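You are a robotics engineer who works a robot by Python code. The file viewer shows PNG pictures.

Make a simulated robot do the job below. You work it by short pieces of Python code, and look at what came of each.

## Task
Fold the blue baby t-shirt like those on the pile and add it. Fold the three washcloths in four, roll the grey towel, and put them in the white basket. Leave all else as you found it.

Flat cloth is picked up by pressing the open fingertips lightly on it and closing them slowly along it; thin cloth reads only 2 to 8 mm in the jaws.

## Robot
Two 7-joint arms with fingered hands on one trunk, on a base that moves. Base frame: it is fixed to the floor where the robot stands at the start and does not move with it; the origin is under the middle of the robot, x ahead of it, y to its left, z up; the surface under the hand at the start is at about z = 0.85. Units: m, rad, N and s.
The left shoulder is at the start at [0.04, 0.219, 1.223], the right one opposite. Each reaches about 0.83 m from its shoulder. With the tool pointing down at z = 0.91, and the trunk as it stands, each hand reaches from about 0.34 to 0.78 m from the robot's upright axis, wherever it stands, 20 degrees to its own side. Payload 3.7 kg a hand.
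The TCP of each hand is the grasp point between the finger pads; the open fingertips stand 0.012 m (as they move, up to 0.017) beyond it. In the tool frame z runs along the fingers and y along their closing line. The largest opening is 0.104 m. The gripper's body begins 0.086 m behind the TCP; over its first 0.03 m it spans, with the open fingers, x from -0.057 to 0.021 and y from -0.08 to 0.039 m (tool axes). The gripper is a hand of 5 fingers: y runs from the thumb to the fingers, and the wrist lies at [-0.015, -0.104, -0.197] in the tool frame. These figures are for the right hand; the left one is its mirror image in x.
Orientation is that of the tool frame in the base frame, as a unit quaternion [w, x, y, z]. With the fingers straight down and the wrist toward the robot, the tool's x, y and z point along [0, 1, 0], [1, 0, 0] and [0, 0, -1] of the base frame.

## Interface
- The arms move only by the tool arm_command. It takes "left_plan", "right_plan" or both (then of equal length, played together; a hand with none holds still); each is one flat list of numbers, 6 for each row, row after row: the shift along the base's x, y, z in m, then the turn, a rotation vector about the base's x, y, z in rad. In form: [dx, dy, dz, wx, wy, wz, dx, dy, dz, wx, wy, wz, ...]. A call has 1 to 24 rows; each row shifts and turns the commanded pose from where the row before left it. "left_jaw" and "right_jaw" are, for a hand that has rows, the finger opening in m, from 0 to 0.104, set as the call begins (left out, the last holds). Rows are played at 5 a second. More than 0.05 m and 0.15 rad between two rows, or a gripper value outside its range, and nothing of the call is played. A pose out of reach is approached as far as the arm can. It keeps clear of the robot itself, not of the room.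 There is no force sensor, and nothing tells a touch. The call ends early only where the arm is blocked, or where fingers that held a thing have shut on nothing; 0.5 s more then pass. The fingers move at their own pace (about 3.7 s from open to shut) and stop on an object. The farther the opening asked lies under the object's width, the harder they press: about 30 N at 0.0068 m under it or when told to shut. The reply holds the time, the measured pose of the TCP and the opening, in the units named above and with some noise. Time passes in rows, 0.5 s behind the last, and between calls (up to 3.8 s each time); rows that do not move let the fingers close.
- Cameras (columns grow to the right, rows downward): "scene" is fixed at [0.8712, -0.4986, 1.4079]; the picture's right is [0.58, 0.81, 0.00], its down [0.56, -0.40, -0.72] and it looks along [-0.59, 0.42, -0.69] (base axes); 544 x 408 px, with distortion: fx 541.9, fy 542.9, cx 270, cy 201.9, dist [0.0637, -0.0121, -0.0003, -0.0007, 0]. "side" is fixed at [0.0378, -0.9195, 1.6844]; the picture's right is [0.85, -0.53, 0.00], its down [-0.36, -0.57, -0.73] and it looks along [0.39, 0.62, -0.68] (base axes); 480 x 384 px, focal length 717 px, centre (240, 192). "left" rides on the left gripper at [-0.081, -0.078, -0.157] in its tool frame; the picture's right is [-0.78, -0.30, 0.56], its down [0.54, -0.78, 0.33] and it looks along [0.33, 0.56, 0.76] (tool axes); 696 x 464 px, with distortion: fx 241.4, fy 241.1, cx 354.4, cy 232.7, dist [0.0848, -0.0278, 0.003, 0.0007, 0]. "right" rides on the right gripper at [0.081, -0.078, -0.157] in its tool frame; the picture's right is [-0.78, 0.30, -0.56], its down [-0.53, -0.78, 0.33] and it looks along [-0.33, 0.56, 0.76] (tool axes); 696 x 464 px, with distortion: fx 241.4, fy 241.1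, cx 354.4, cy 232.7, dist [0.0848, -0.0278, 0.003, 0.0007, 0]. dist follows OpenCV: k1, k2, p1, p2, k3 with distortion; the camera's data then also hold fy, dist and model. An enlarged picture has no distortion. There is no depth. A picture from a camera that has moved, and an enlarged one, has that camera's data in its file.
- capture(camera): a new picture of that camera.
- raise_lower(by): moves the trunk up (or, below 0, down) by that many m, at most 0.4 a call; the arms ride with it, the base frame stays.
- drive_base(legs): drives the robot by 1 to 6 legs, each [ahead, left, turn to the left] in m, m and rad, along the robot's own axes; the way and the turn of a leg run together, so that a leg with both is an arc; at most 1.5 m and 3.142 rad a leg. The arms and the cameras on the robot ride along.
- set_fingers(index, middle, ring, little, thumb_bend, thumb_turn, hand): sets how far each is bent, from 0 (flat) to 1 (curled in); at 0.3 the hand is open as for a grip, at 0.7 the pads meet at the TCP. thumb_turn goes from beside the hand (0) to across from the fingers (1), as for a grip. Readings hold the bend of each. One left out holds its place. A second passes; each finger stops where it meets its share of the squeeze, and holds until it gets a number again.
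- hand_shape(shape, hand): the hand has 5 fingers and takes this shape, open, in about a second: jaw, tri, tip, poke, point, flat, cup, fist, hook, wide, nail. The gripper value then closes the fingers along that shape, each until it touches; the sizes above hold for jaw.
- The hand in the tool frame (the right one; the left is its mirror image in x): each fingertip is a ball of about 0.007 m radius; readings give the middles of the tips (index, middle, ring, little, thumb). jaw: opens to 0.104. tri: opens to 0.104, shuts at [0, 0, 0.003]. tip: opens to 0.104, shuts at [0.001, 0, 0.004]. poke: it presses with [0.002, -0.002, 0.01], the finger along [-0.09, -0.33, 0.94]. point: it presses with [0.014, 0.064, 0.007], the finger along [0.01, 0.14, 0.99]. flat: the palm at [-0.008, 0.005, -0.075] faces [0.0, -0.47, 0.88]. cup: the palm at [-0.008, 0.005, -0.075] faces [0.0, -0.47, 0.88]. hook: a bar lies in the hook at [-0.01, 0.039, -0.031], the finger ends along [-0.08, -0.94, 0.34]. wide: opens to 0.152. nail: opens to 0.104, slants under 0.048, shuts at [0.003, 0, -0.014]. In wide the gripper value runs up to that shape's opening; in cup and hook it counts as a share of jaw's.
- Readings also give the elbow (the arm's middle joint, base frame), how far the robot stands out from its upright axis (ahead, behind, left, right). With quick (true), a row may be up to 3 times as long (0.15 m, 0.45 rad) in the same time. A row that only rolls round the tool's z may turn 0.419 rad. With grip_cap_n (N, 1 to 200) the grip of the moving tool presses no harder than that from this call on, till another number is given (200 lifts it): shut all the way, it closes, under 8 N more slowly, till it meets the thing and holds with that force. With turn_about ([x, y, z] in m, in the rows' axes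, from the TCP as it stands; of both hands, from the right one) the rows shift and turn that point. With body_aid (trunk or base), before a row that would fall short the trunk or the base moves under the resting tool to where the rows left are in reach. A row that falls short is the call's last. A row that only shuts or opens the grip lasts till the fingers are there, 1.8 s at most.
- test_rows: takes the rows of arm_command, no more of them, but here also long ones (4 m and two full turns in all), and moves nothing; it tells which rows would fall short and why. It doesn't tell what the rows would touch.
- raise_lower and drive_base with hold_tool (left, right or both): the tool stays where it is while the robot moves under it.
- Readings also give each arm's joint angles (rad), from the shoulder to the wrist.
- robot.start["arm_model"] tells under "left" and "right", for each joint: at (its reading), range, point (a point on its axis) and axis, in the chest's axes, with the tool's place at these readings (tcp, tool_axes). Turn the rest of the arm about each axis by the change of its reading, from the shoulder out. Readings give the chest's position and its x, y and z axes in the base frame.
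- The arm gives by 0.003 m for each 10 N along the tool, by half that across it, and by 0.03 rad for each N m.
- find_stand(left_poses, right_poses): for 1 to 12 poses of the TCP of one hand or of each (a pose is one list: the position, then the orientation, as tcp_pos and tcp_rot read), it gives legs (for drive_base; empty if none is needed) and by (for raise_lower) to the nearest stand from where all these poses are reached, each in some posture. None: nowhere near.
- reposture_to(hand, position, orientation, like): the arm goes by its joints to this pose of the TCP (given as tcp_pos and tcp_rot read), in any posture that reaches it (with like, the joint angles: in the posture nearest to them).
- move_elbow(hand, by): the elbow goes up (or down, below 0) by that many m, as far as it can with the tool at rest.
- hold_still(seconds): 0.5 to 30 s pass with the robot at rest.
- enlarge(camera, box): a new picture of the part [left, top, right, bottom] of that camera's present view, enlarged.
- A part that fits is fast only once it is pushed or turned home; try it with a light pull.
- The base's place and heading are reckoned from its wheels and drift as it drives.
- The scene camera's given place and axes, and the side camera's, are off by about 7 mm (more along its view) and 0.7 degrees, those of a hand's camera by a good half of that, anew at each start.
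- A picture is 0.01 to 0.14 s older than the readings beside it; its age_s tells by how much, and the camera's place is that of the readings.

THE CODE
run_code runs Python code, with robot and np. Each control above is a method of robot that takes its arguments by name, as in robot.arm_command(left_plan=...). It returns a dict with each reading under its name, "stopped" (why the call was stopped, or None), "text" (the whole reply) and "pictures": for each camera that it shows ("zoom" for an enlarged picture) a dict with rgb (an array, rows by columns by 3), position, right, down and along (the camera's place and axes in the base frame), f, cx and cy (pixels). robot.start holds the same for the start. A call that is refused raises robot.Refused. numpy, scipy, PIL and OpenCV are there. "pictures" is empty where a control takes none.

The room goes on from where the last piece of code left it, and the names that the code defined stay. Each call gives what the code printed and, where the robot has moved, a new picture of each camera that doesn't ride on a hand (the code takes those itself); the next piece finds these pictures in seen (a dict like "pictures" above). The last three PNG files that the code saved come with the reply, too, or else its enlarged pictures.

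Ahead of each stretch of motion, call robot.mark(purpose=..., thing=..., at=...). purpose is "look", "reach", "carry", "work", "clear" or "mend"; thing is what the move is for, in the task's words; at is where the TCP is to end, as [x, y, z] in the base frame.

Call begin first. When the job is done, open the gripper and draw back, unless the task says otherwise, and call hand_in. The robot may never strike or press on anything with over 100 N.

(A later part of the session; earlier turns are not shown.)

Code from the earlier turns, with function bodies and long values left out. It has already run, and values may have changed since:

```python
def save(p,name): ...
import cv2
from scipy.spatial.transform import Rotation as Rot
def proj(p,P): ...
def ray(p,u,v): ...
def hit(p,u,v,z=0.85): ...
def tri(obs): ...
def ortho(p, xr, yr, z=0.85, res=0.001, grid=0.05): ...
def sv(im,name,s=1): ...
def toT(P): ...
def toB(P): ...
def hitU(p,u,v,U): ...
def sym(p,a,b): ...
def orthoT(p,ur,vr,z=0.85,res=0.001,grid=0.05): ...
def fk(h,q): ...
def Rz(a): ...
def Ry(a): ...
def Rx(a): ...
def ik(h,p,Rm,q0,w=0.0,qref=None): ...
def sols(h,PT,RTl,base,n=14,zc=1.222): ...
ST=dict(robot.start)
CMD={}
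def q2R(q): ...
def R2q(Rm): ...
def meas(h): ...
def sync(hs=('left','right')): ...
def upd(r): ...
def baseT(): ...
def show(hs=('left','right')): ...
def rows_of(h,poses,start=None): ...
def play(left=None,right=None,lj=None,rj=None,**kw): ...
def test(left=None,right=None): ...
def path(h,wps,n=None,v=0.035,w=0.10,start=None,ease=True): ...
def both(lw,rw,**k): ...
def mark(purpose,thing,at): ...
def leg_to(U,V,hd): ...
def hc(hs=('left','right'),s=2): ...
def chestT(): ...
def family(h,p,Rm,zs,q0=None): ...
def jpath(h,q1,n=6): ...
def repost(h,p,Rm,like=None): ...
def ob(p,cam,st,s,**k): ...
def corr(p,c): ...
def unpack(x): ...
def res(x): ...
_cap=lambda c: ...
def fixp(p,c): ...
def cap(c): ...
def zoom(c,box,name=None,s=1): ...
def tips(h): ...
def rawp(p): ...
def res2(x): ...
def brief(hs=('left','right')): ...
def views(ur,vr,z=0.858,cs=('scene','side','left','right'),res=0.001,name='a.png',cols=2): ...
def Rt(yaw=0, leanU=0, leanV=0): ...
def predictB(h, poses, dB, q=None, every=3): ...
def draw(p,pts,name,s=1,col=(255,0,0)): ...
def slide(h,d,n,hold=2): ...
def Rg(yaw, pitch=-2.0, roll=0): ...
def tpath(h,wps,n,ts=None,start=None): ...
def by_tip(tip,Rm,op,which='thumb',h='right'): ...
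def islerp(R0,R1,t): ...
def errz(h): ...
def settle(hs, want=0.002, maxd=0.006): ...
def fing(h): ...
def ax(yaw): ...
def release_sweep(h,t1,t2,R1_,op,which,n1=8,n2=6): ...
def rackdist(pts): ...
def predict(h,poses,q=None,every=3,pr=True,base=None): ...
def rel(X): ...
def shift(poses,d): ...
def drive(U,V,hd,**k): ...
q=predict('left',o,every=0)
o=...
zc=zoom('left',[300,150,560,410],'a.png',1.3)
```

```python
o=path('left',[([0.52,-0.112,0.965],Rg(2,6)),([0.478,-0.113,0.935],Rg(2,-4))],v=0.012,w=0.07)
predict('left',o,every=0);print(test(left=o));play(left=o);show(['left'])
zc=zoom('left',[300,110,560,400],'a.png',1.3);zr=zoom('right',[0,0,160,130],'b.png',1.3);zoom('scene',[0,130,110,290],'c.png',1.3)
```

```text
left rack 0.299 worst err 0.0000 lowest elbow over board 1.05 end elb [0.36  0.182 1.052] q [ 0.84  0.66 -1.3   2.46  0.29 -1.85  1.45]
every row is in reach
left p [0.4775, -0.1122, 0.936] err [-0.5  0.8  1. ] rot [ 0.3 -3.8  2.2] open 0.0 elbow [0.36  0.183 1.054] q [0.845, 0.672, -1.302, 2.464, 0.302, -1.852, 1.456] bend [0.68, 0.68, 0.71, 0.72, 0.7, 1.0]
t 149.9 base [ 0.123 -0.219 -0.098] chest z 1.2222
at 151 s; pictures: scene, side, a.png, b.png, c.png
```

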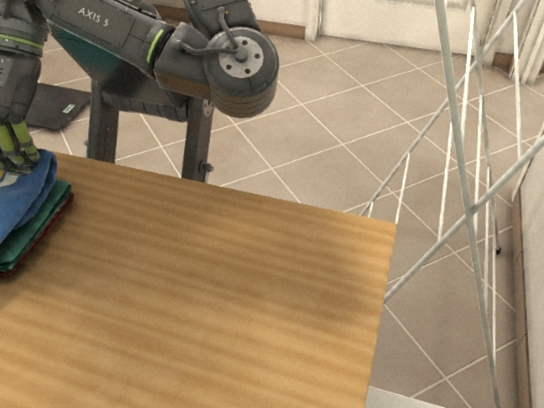

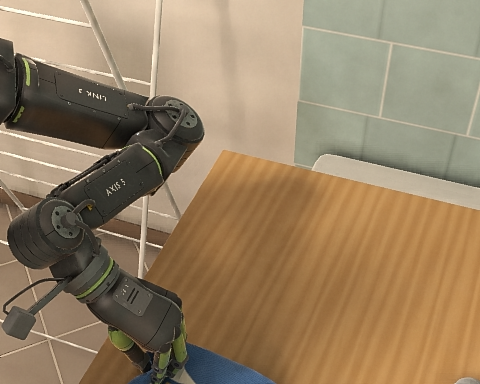

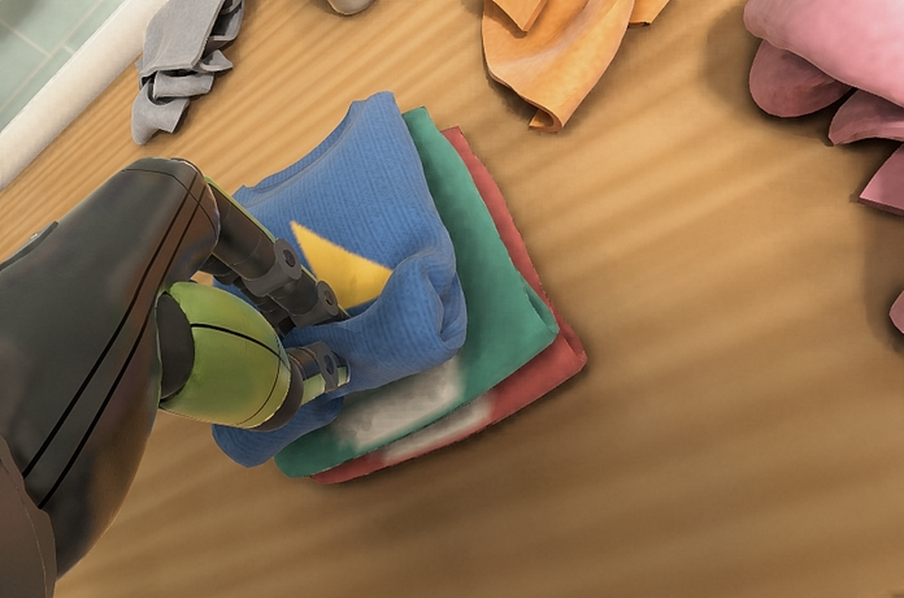

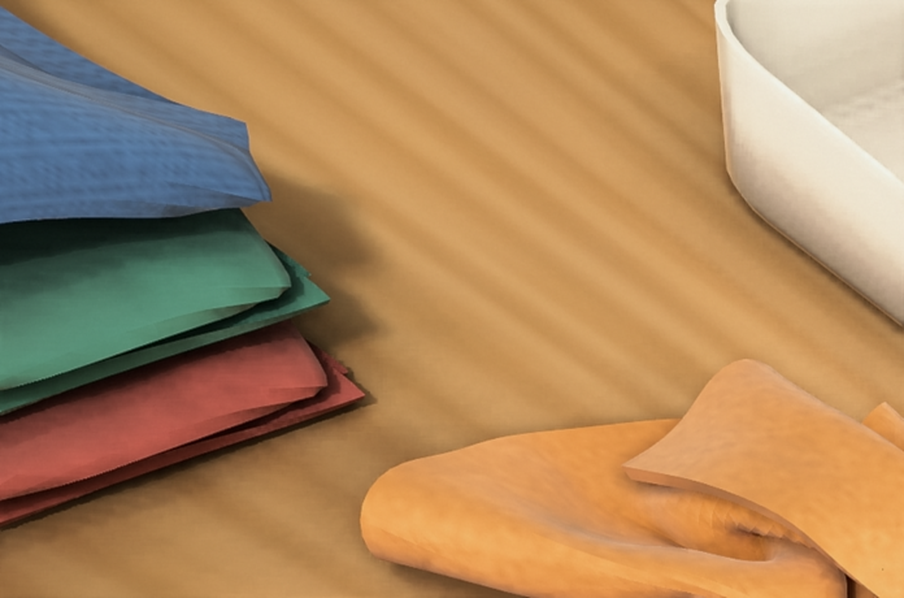

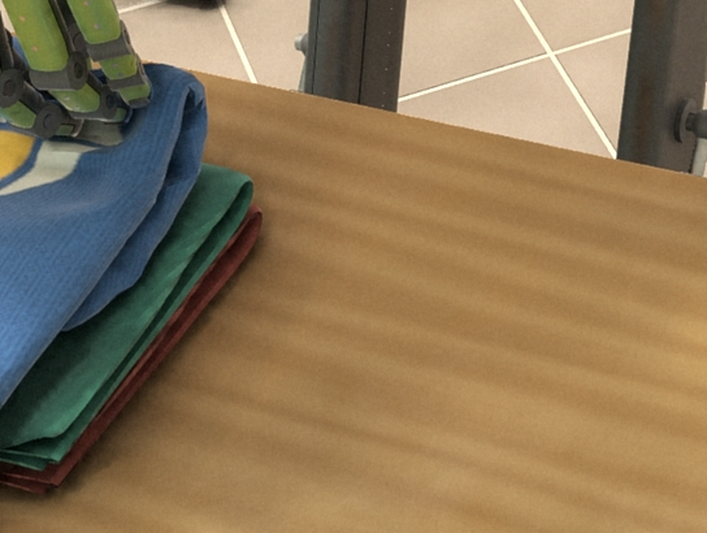

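```python
for n,o in [('blue corner R',[(zc,392/1.3,93/1.3),(zr,270/1.3,198/1.3)]),('blue neck R',[(zc,352/1.3,103/1.3),(zr,246/1.3,123/1.3)]),('green corner R',[(zc,423/1.3,108/1.3),(zr,329/1.3,301/1.3)]),('red corner R',[(zc,460/1.3,127/1.3),(zr,364/1.3,396/1.3)])]:
    X,e=tri(o);print(n,toT(X),e)
print(toT(hit(zc,243/1.3,187/1.3,.915)))
Lf=cap('left');sv(np.hstack([orthoT(Lf,(0.42,0.68),(-0.22,-0.02),z=z,res=0.0005) for z in(0.893,0.92)]),'a.png')
for pit in(-10,-20,-28):
  o=path('left',[([0.466,-0.116,0.922],Rg(2,pit))],n=5);predict('left',o,every=0);print(test(left=o))
```

```text
blue corner R [ 0.604 -0.181  0.906] [0.0, 0.0]
blue neck R [ 0.622 -0.16   0.903] [0.0001, 0.0001]
green corner R [ 0.601 -0.19   0.885] [0.0009, 0.0009]
red corner R [ 0.591 -0.201  0.866] [0.0005, 0.0005]
[ 0.606 -0.082  0.915]
left rack 0.298 worst err 0.0019 lowest elbow over board 1.04 end elb [0.351 0.18  1.04 ] q [ 0.79  0.66 -1.44  2.48  0.06 -1.85  1.5 ]
every row is in reach
left rack 0.298 worst err 0.0051 lowest elbow over board 1.03 end elb [0.345 0.178 1.032] q [ 0.77  0.65 -1.6   2.48 -0.25 -1.86  1.55]
every row is in reach
left rack 0.297 worst err 0.0054 lowest elbow over board 1.03 end elb [0.336 0.18  1.026] q [ 0.74  0.66 -1.71  2.48 -0.5  -1.87  1.57]
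every row is in reach
at 151 s; pictures: scene, side, a.png
```

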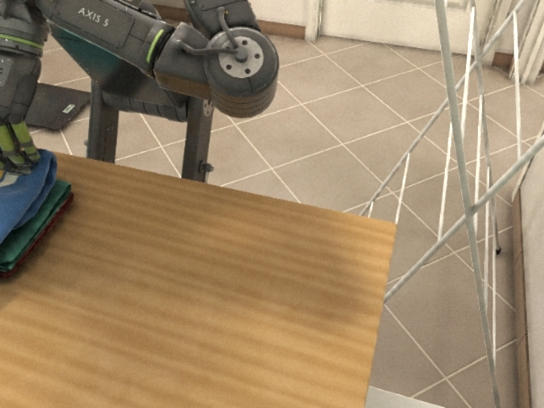

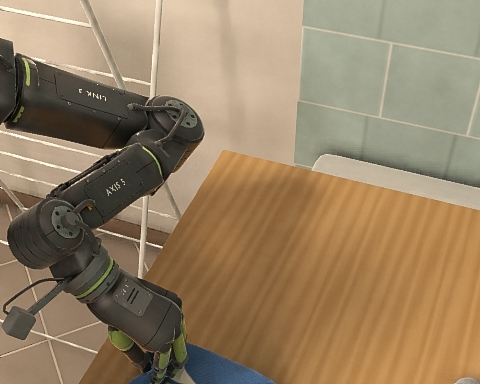

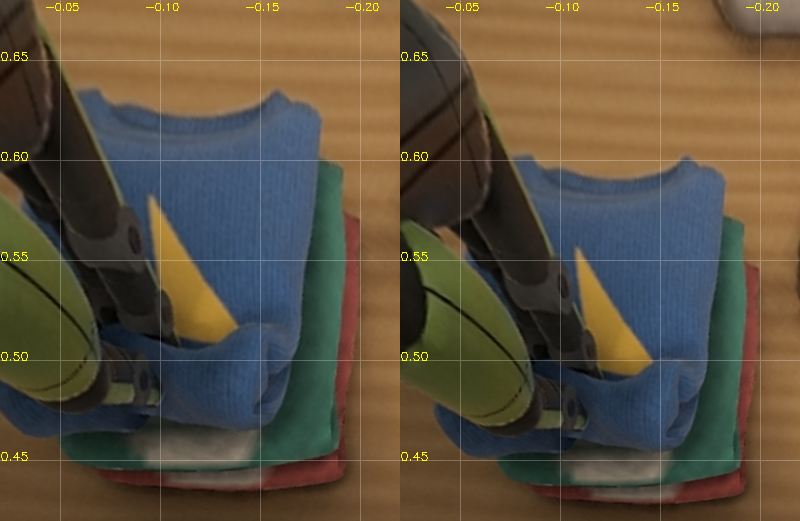

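```python
o=path('left',[([0.474,-0.121,0.918],Rg(3,-22))],n=6);print(test(left=o));play(left=o);brief(['left'])
mark('clear','blue baby t-shirt',[0.47,-0.08,1.0])
f0=fing('left');print(f0)
o=release_sweep('left',f0+[-0.004,0,0.002],f0+[-0.018,0,0.004],Rg(3,-12),0.036,'fing',n1=7,n2=3)
o+=path('left',[(o[-1][0]+[0.0,0,0.04],Rg(3,-10)),([0.52,-0.05,1.03],Rg(0,-8))],start=o[-1],v=0.025)
predict('left',o,every=0);print(test(left=o));play(left=o,lj=0.036);show(['left'])
zc=zoom('left',[320,140,580,400],'a.png',1.3);zr=zoom('right',[0,0,160,130],'b.png',1.3);zoom('scene',[0,130,110,290],'c.png',1.3)
```

```text
every row is in reach
left cmd [0.474, -0.121, 0.918] err [-0.2  0.9  0.1] rot [-0.1  0.2  0.1] open 0.0 tipz [0.9158, 0.9151, 0.9166, 0.9294, 0.9109] [0.68, 0.68, 0.71, 0.72, 0.7, 1.0]
[ 0.481 -0.119  0.915]
left rack 0.302 worst err 0.0375 lowest elbow over board 1.02 end elb [ 0.277 -0.114  0.95 ] q [ 0.33 -0.37 -0.02  2.48 -0.37 -1.98 -0.31]
left hand would fall short: row 8, 9, 10, 11, 12, 13, 14, 15 (row 8: joint 4 at its end (1 is at the shoulder); short by 0.005 m and 0.0 rad; another posture of the arm reaches the last pose; with body_aid the robot looks for a place from which the rows are in reach)
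left p [0.4516, -0.1226, 0.9156] err [ -68.4  -72.6 -114.4] rot [  0.3 -12.    3.1] open 0.0369 elbow [0.343 0.171 1.025] q [0.735, 0.625, -1.491, 2.508, -0.08, -1.915, 1.517] bend [0.56, 0.56, 0.56, 0.56, 0.56, 1.0]
t 155.4 base [ 0.123 -0.219 -0.098] chest z 1.2225
at 157 s; pictures: scene, side, a.png, b.png, c.png
```

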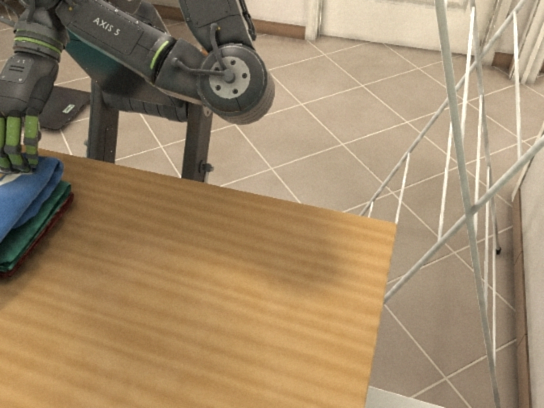

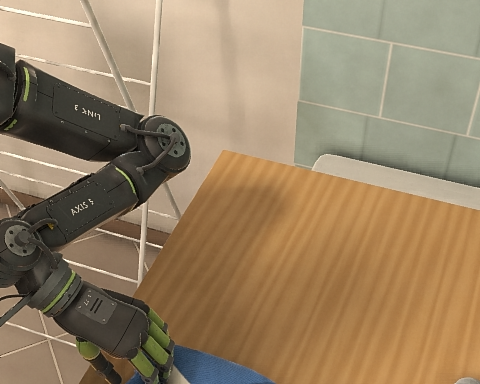

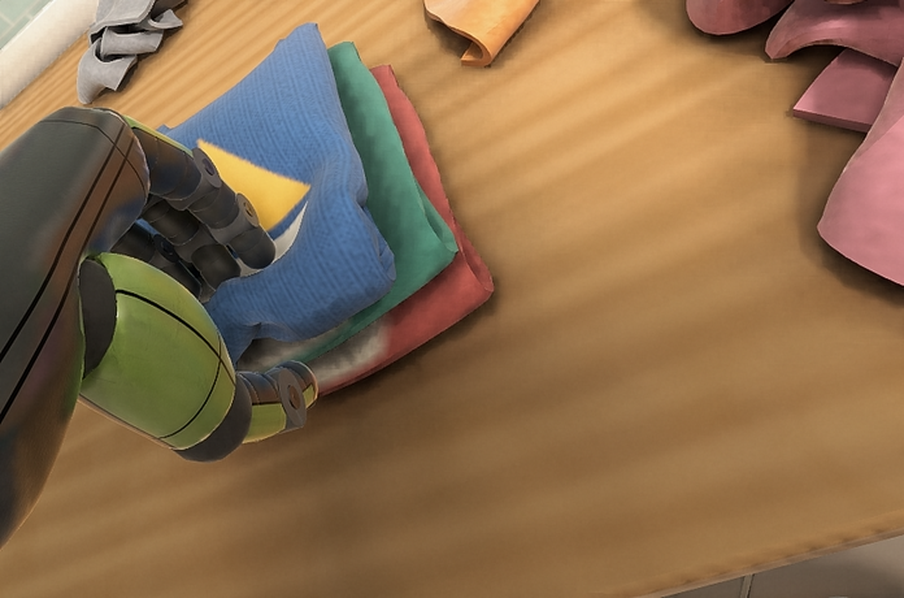

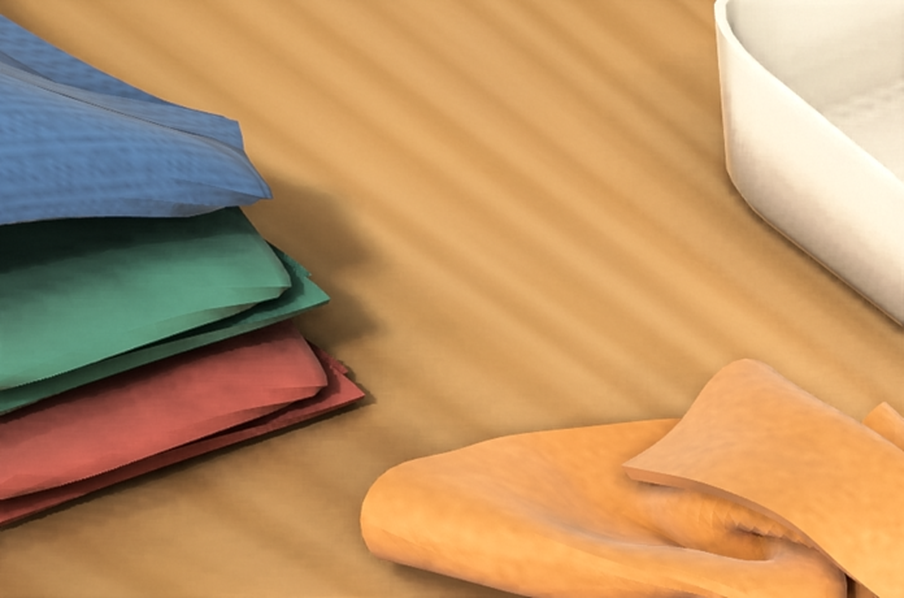

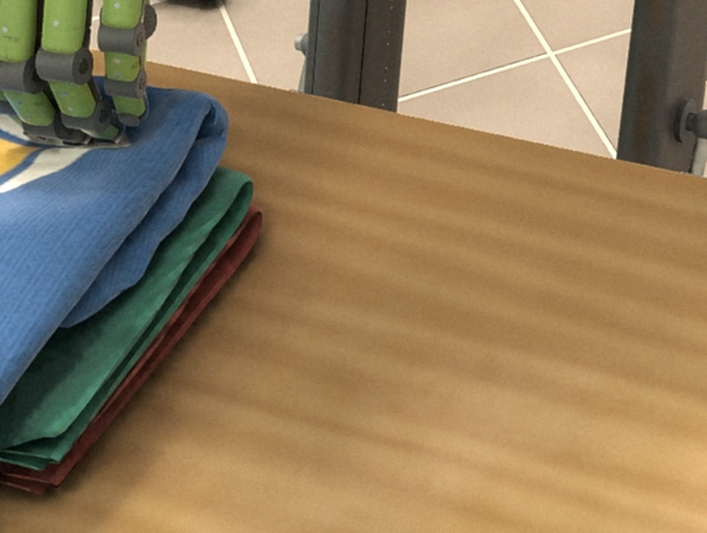

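```python
print(ST['text'][:400]);sync(['left'])
_play=play
def play(left=None,right=None,lj=None,rj=None,check=True,**kw):
    P={h:v for h,v in(('left',left),('right',right)) if v is not None}
    n=max(len(v) for v in P.values())
    for h in P: P[h]=list(P[h])+[P[h][-1]]*(n-len(P[h]))
    if check:
        k=int(np.ceil(n/24));sub={h:(v[k-1::k]+([v[-1]] if n%k else []))[-24:] for h,v in P.items()}
        t=test(**sub)
        if not t.startswith('every row'): raise RuntimeError(t)
    nch=int(np.ceil(n/24));sz=int(np.ceil(n/nch))
    for i in range(0,n,sz):
        a=dict(kw)
        for h in P: a[h+'_plan']=[float(x) for x in rows_of(h,P[h][i:i+sz]).ravel()]
        if i==0:
            if lj is not None:a['left_jaw']=float(lj)
            if rj is not None:a['right_jaw']=float(rj)
        r=upd(robot.arm_command(**a));bad=False
        for h in P:
            CMD[h]=(np.array(P[h][min(i+sz,n)-1][0],float),P[h][min(i+sz,n)-1][1])
            p,Rm=meas(h)
            if np.linalg.norm(p-CMD[h][0])>0.012 or Rot.from_matrix(Rm@CMD[h][1].T).magnitude()>0.06: bad=True
        if r.get('stopped') or bad:
            print(r['text'][:700]);sync(P.keys());raise RuntimeError('call ended short')
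    return r
p,Rm=CMD['left']
o=path('left',[(p+[0.002,0,0.02],Rg(3,-2)),(p+[0.02,0.01,0.055],Rg(3,6)),([0.55,-0.03,1.03],Rg(0,0))],v=0.025)
predict('left',o,every=2);play(left=o);show(['left'])
zc=zoom('left',[340,160,600,420],'a.png',1.3);zr=zoom('right',[0,0,160,130],'b.png',1.3);zoom('scene',[0,130,110,290],'c.png',1.3)
```

```text
t: 155.4
left_tcp_pos: [0.1777, -0.4329, 0.9156]
left_tcp_rot: [0.098, 0.933, 0.345, 0.036]
left_opening: 0.0369
left_shape: jaw
left_bend: [0.56, 0.56, 0.56, 0.56, 0.56, 1.0]
left_fingertips: [[-0.0056, 0.0248, 0.0036], [0.0105, 0.025, 0.0047], [0.0275, 0.0266, -0.0002], [0.0436, 0.0282, -0.0118], [0.0007, -0.0257, 0.0037]]
left_joint angles: [0.735, 0.625, -1.491, 2.508, -0.08, -1.915, 1.517]
le
0 [ 0.452 -0.123  0.921] elb [0.351 0.165 1.027] q [ 0.76  0.6  -1.43  2.48  0.05 -1.92  1.5 ] e 0.0050
2 [ 0.457 -0.121  0.945] elb [0.366 0.163 1.041] q [ 0.82  0.59 -1.22  2.48  0.4  -1.98  1.45] e 0.0000
4 [ 0.483 -0.104  0.984] elb [0.382 0.175 1.074] q [ 0.94  0.63 -1.05  2.41  0.7  -1.97  1.38] e 0.0000
6 [ 0.512 -0.076  1.012] elb [0.375 0.199 1.096] q [ 0.99  0.72 -0.95  2.36  0.8  -1.9   1.26] e 0.0000
8 [ 0.539 -0.044  1.027] elb [0.356 0.226 1.111] q [ 0.99  0.83 -0.89  2.32  0.83 -1.78  1.14] e 0.0000
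9 [ 0.55 -0.03  1.03] elb [0.346 0.237 1.115] q [ 0.98  0.88 -0.87  2.31  0.82 -1.72  1.09] e 0.0000
left rack 0.251 worst err 0.0050 lowest elbow over board 1.03 end elb [0.346 0.237 1.115] q [ 0.98  0.88 -0.87  2.31  0.82 -1.72  1.09]
left p [0.5492, -0.0293, 1.0306] err [-0.8  0.7  0.6] rot [ 0.1  0.1 -0.2] open 0.0366 elbow [0.343 0.254 1.16 ] q [1.189, 0.974, -1.112, 2.316, 0.894, -1.595, 1.19] bend [0.56, 0.56, 0.56, 0.56, 0.56, 1.0]
t 163.9 base [ 0.123 -0.219 -0.098] chest z 1.2227
at 164 s; pictures: scene, side, a.png, b.png, c.png
```

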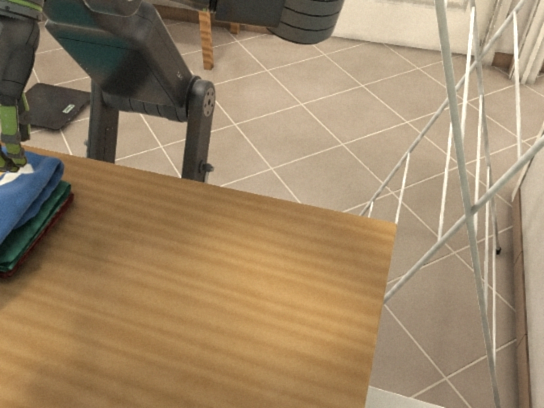

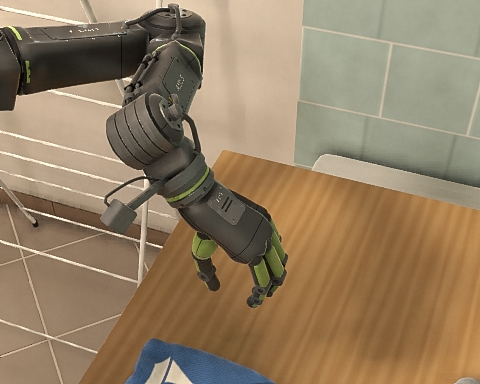

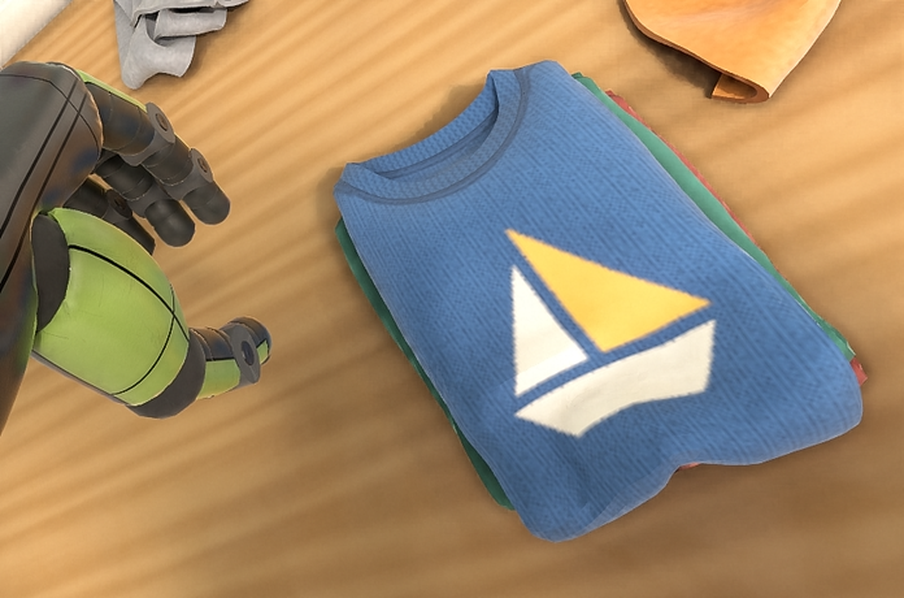

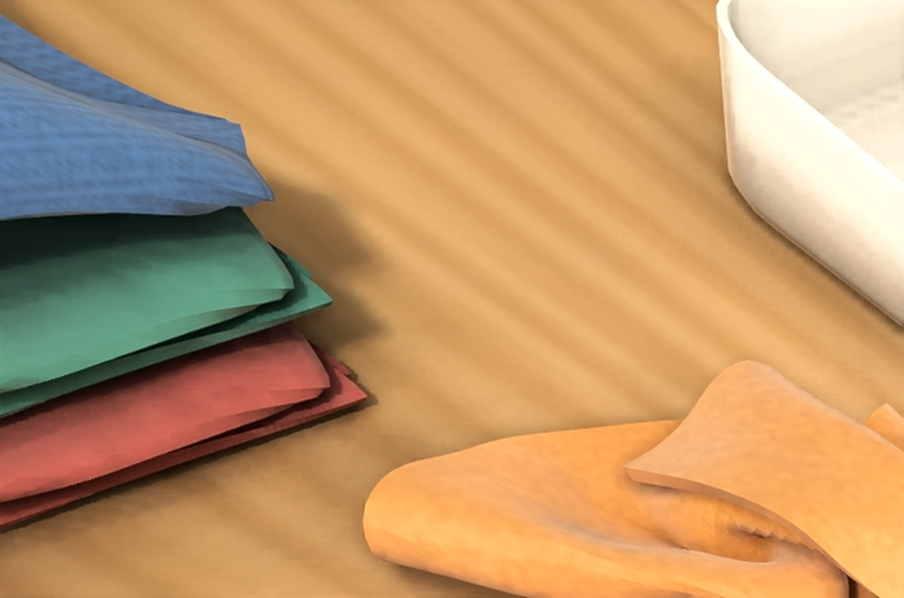

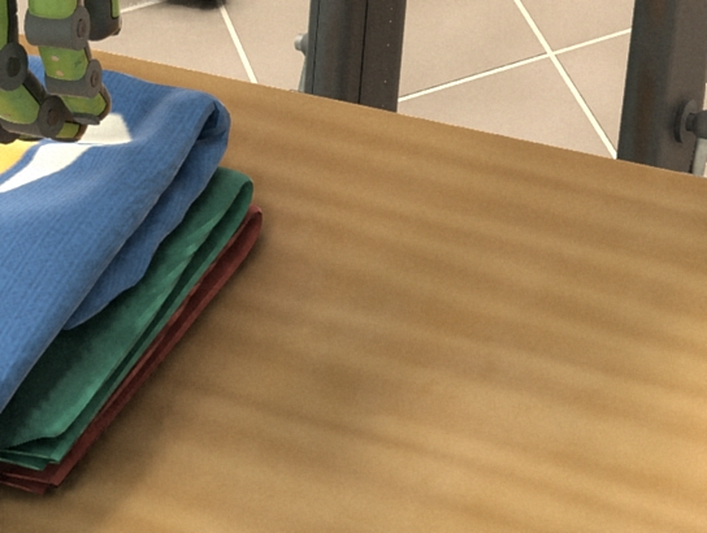

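```python
za=zoom('scene',[0,130,110,290]);zb=zoom('side',[110,320,270,384],'b.png',2)
print('hull corner',[toT(x) if i==0 else x for i,x in enumerate(tri([(zc,581/1.3,436/1.3),(za,132/1.3,141/1.3)]))])
print('fold corner L',[toT(x) if i==0 else x for i,x in enumerate(tri([(zc,550/1.3,538/1.3),(za,222/1.3,103/1.3)]))])
print('green fold corner L',[toT(x) if i==0 else x for i,x in enumerate(tri([(zc,510/1.3,508/1.3),(za,250/1.3,180/1.3)]))])
sv(orthoT(cap('left'),(0.40,0.68),(-0.22,-0.02),z=0.915,res=0.0005),'a.png')
```

```text
hull corner [array([ 0.464, -0.095,  0.909]), [0.0004, 0.0004]]
fold corner L [array([ 0.439, -0.066,  0.916]), [0.0002, 0.0002]]
green fold corner L [array([ 0.45 , -0.053,  0.886]), [0.0001, 0.0001]]
at 164 s; pictures: b.png, a.png
```

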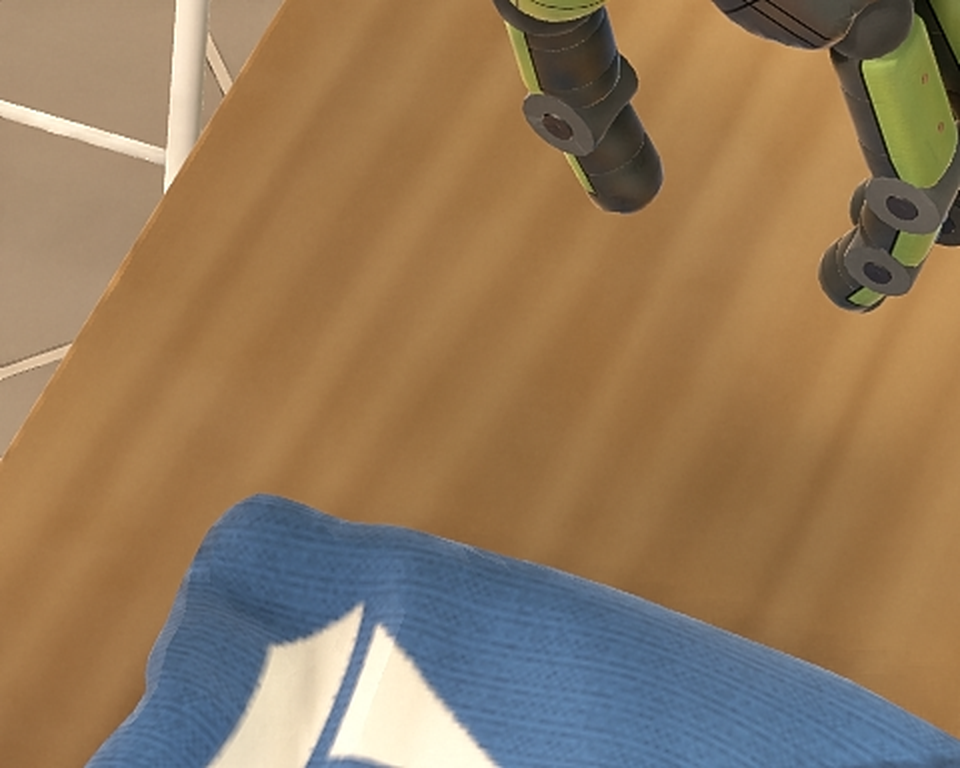

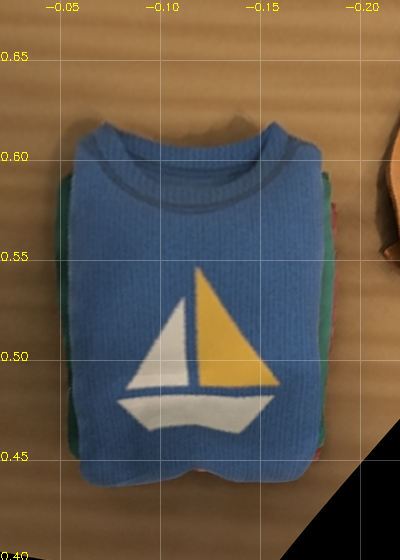

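```python
print('sail corner',[toT(x) if i==0 else x for i,x in enumerate(tri([(zc,517/1.3,397/1.3),(zb,380/2,623/2)]))])
zg=zoom('right',[190,110,320,210],'a.png',1.5);zo=zoom('right',[50,70,230,170],'b.png',1.5);zp=zoom('right',[0,130,200,330],'c.png',1.5)
```

```text
sail corner [array([ 0.485, -0.083,  0.925]), [0.0012, 0.0012]]
at 164 s; pictures: a.png, b.png, c.png
```

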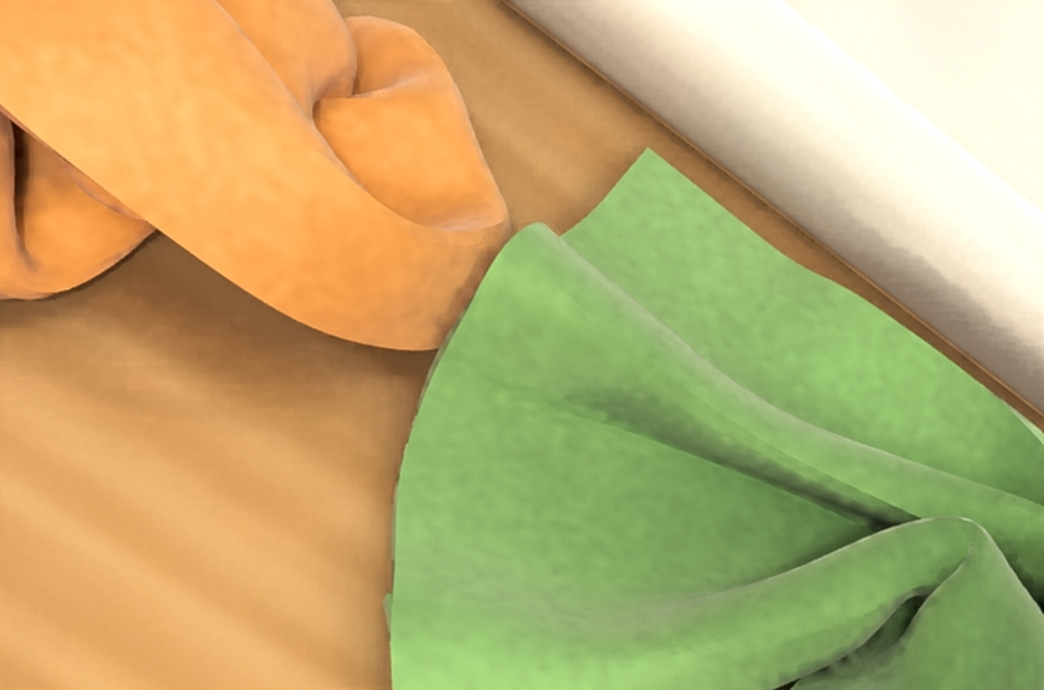

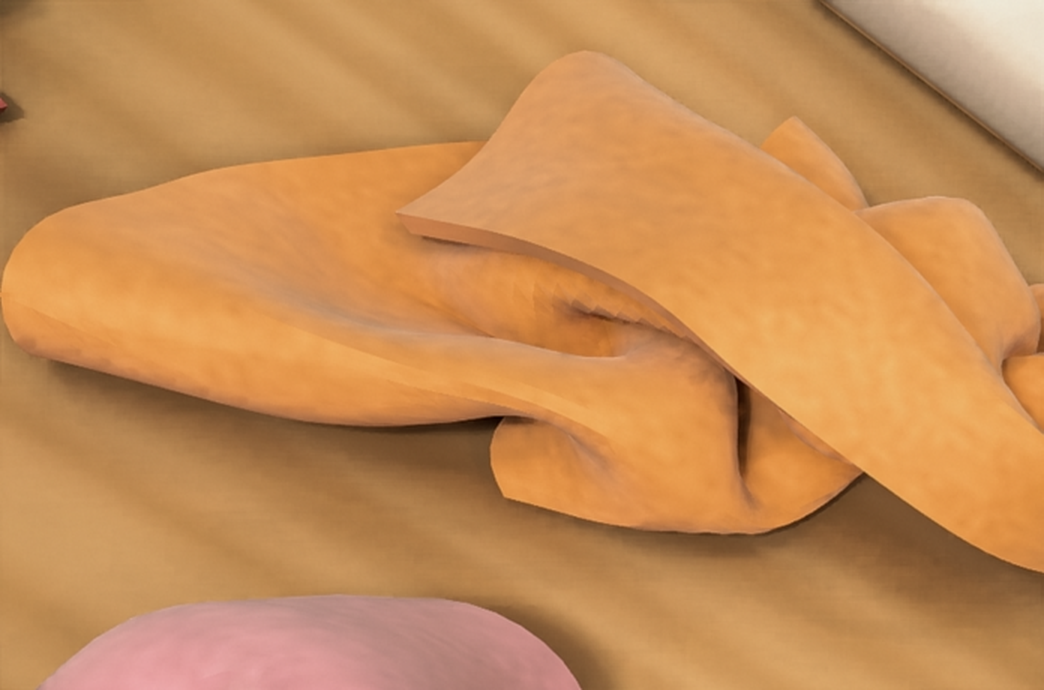

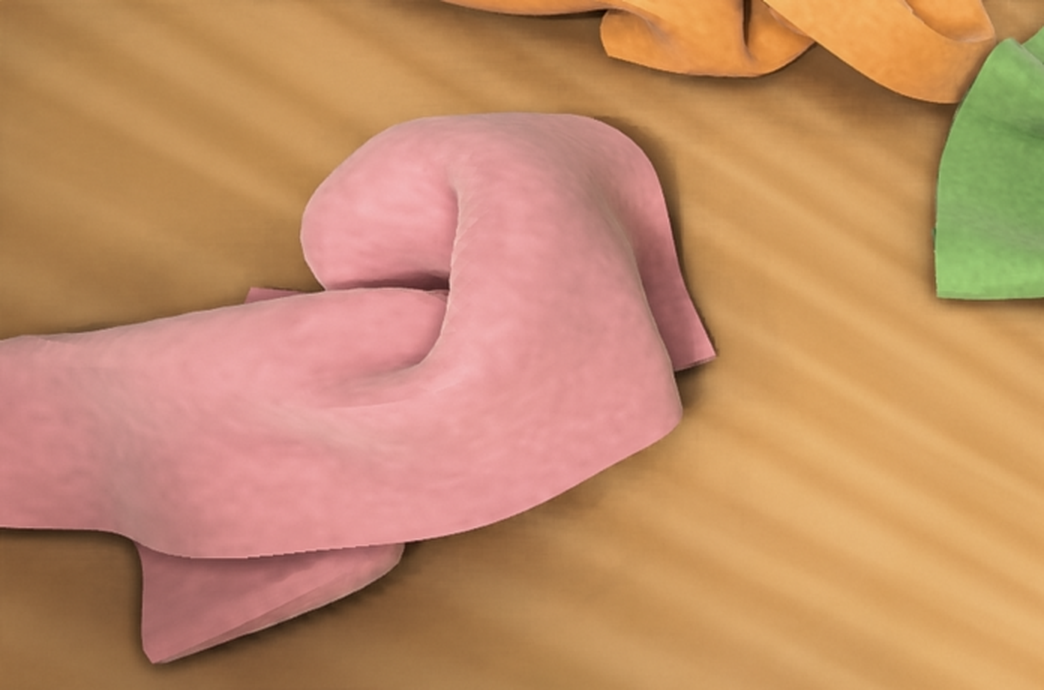

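```python
Lf=cap('left');sv(Lf['rgb'],'a.png',2)
zo2=zoom('left',[470,20,640,200],'b.png',1.5);zt=zoom('left',[340,70,450,200],'c.png',1.5)
```

```text
at 164 s; pictures: a.png, b.png, c.png
```

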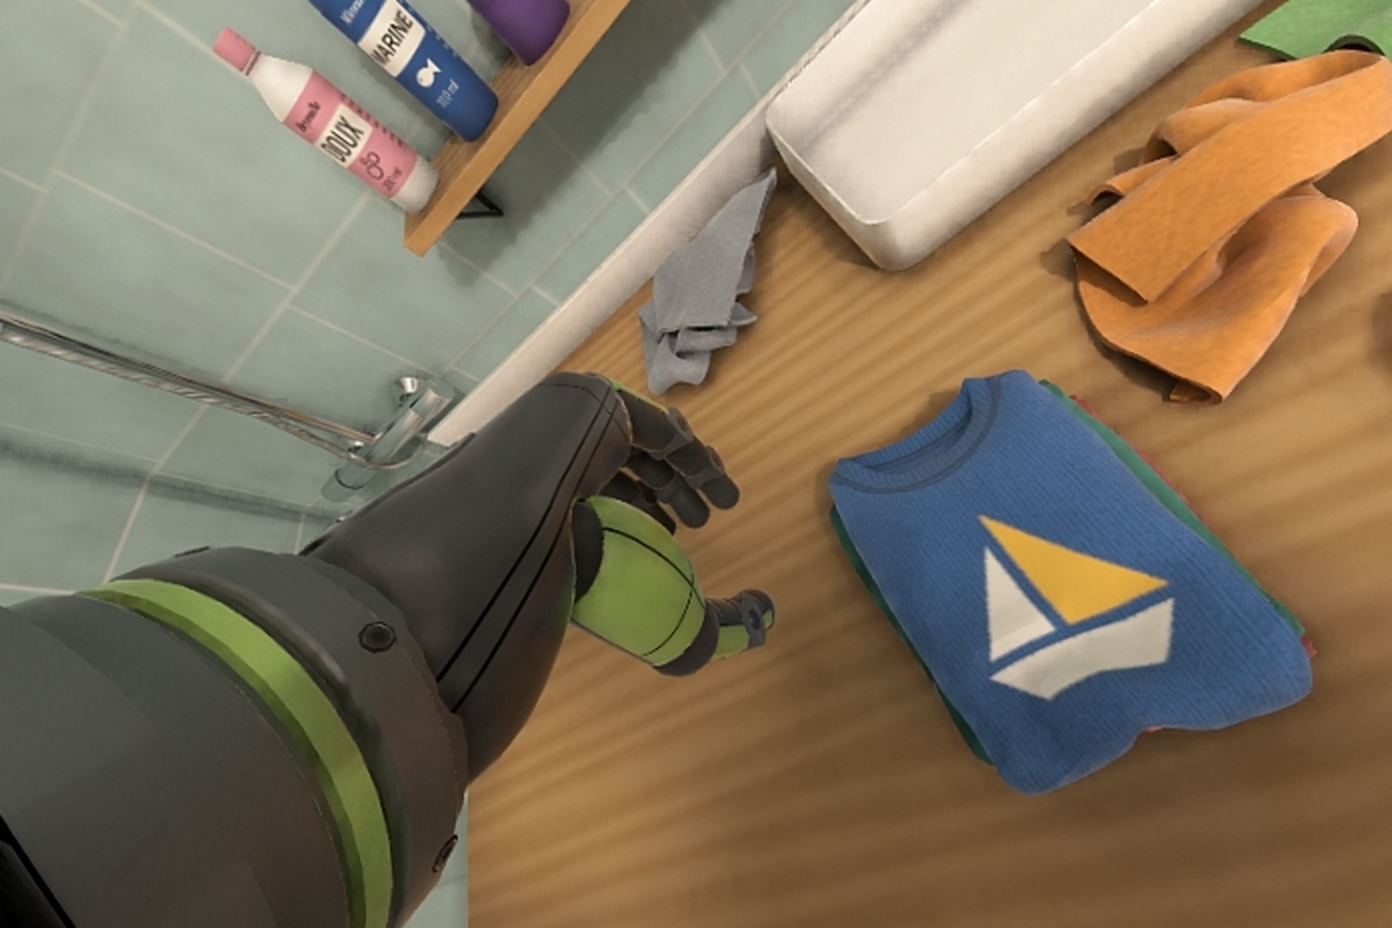

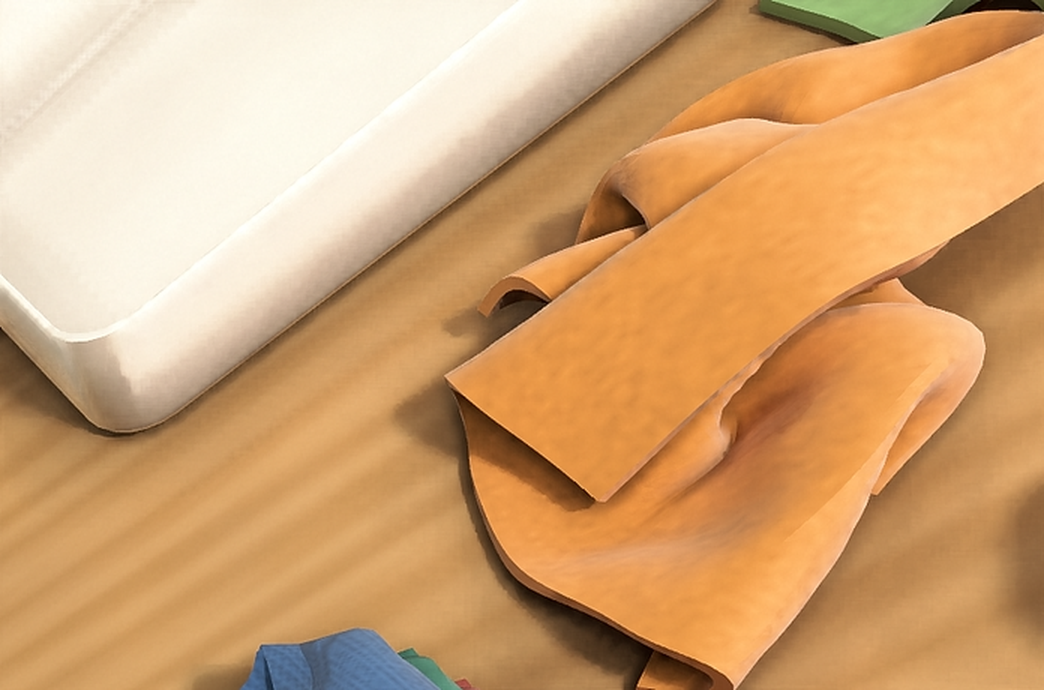

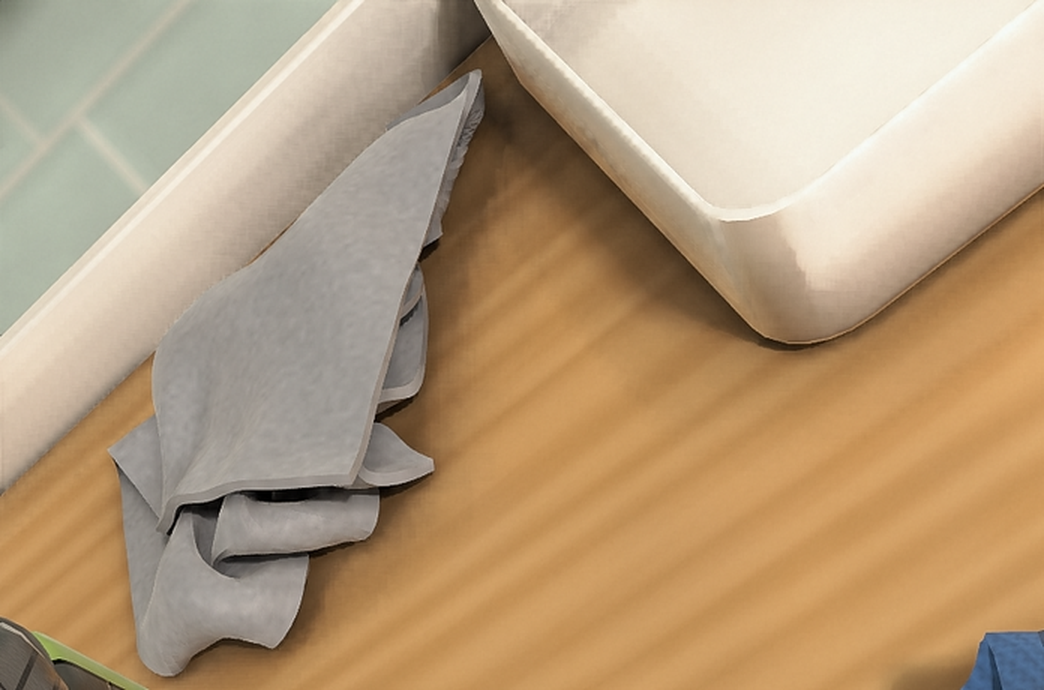

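```python
zoom('scene',[0,150,85,285],'a.png',2);zoom('right',[0,20,70,110],'b.png',1.5)
```

```text
at 164 s; pictures: a.png, b.png
```

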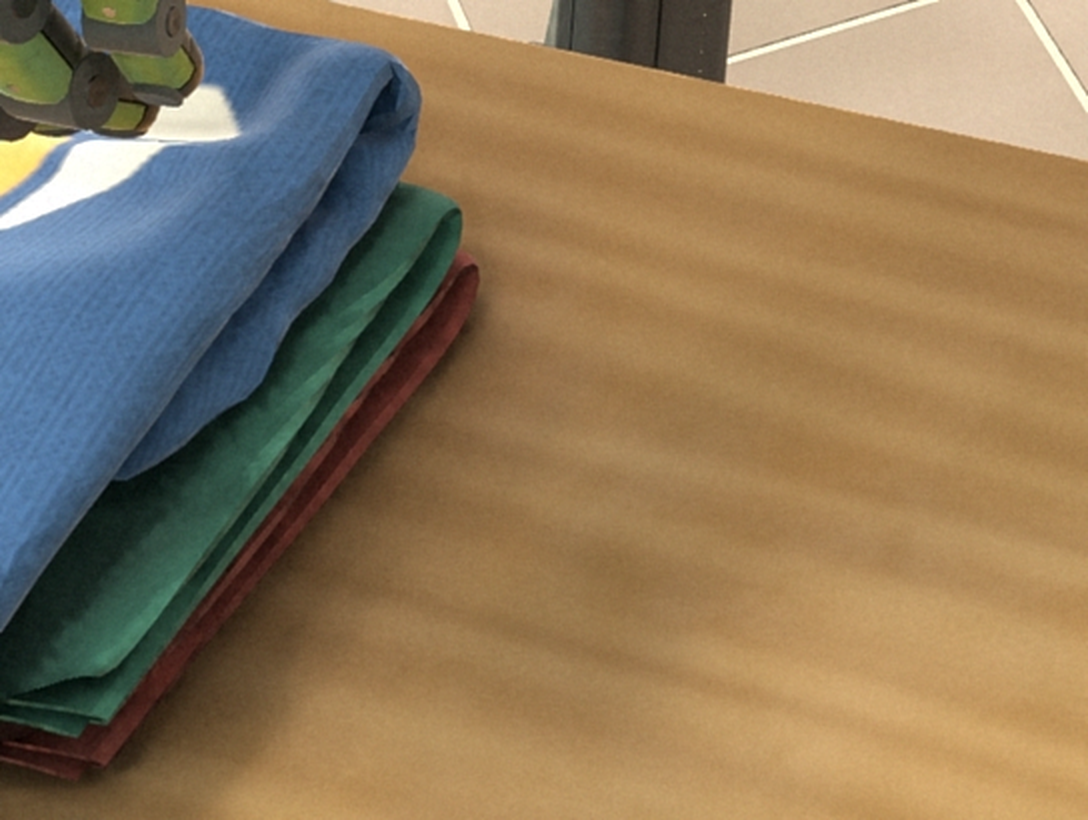

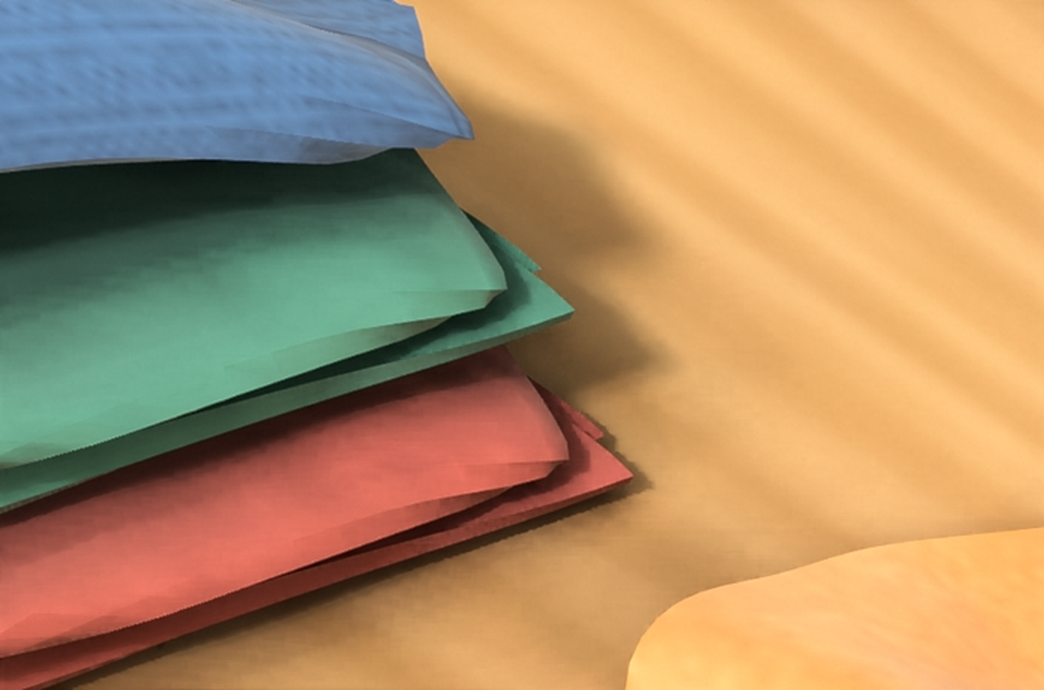

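```python
def T3(*o,s=1):
    X,e=tri([(p,u/s,v/s) for p,u,v in o]);X=toT(X);print(np.round(X,4),e);return X
T3((zo,398,212),(zo2,601,498),s=1.5)
T3((zo,585,52),(zo2,447,378),s=1.5)
T3((zo,796,117),(zo2,500,282),s=1.5)
T3((zo,10,320),(zo2,730,688),s=1.5)
T3((zg,648,148),(zo2,760,0),s=1.5)
# dense stereo by plane sweep, from the pictures at hand
def sweep(ps,ur,vr,zs,res=0.002,win=7):
    best=None;vol=[]
    for z in zs:
        ims=[cv2.GaussianBlur(orthoT(p,ur,vr,z=z,res=res,grid=0).astype(np.float32),(0,0),0.7) for p in ps]
        g=[i.mean(2) for i in ims];g=[np.log(x+5) for x in g];g=[x-cv2.blur(x,(win*2+1,win*2+1)) for x in g]
        c=sum(cv2.blur((g[0]-x)**2,(win,win)) for x in g[1:]);vol.append(c)
    return np.array(zs)[np.argmin(vol,0)]
sv(np.hstack([orthoT(p,(0.54,0.76),(-0.42,-0.2),z=0.895,res=0.0004) for p in (zo,zo2)]),'a.png')
```

```text
[ 0.616 -0.256  0.877] [0.0023, 0.0023]
[ 0.674 -0.252  0.887] [0.0034, 0.0034]
[ 0.697 -0.284  0.884] [0.002, 0.002]
[ 0.552 -0.239  0.875] [0.0022, 0.0022]
[ 0.744 -0.403  0.863] [0.0022, 0.0022]
at 164 s; pictures: a.png
```

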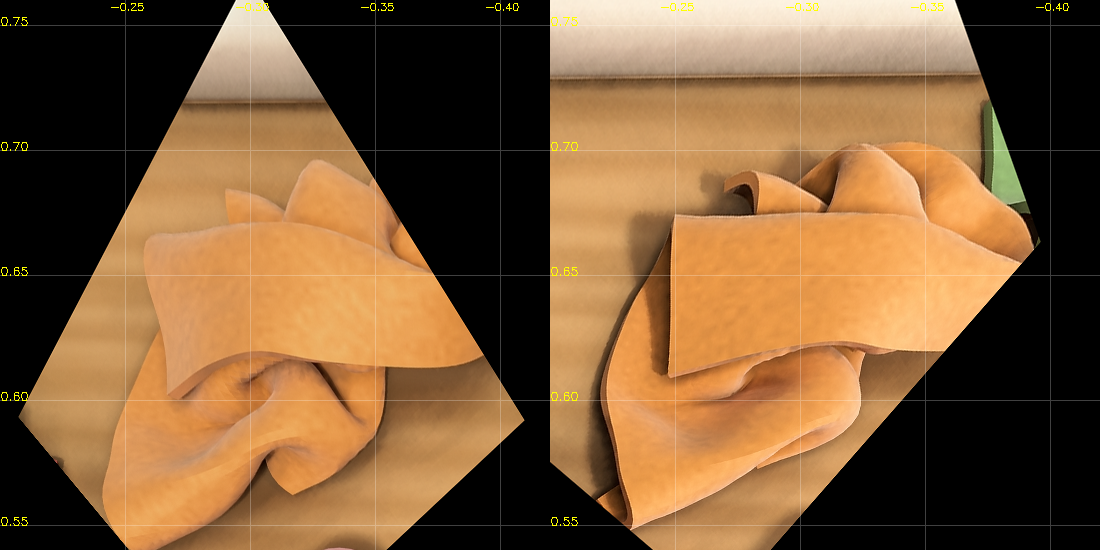

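```python
YO=-72;RO=Rg(YO,-24)
g=by_tip([0.622,-0.238,0.905],RO,0.045)
mark('reach','orange washcloth',by_tip([0.633,-0.272,0.872],RO,0.045)[0])
o=path('left',[([0.60,-0.16,1.0],Rg(-40,-12)),g],v=0.03)
predict('left',o,every=0);play(left=o,lj=0.045);show(['left'])
zl=zoom('left',[300,150,520,380]);T=tips('left');draw(zl,[[0.616,-0.256,0.877],[0.674,-0.252,0.887]],'a.png',1.4)
zr=zoom('right',[30,40,210,170],'b.png',1.5)
```

```text
left rack 0.241 worst err 0.0000 lowest elbow over board 1.07 end elb [0.407 0.138 1.073] q [ 1.    0.5  -1.28  1.53  1.58 -0.56 -0.58]
left p [0.6293, -0.2626, 0.9203] err [-0.8  0.3  0.4] rot [-15.4 -20.7 -70.9] open 0.045 elbow [0.409 0.142 1.083] q [1.037, 0.522, -1.328, 1.543, 1.625, -0.527, -0.59] bend [0.53, 0.53, 0.53, 0.53, 0.52, 1.0]
t 168.1 base [ 0.123 -0.219 -0.098] chest z 1.2231
at 168 s; pictures: scene, side, a.png, b.png
```

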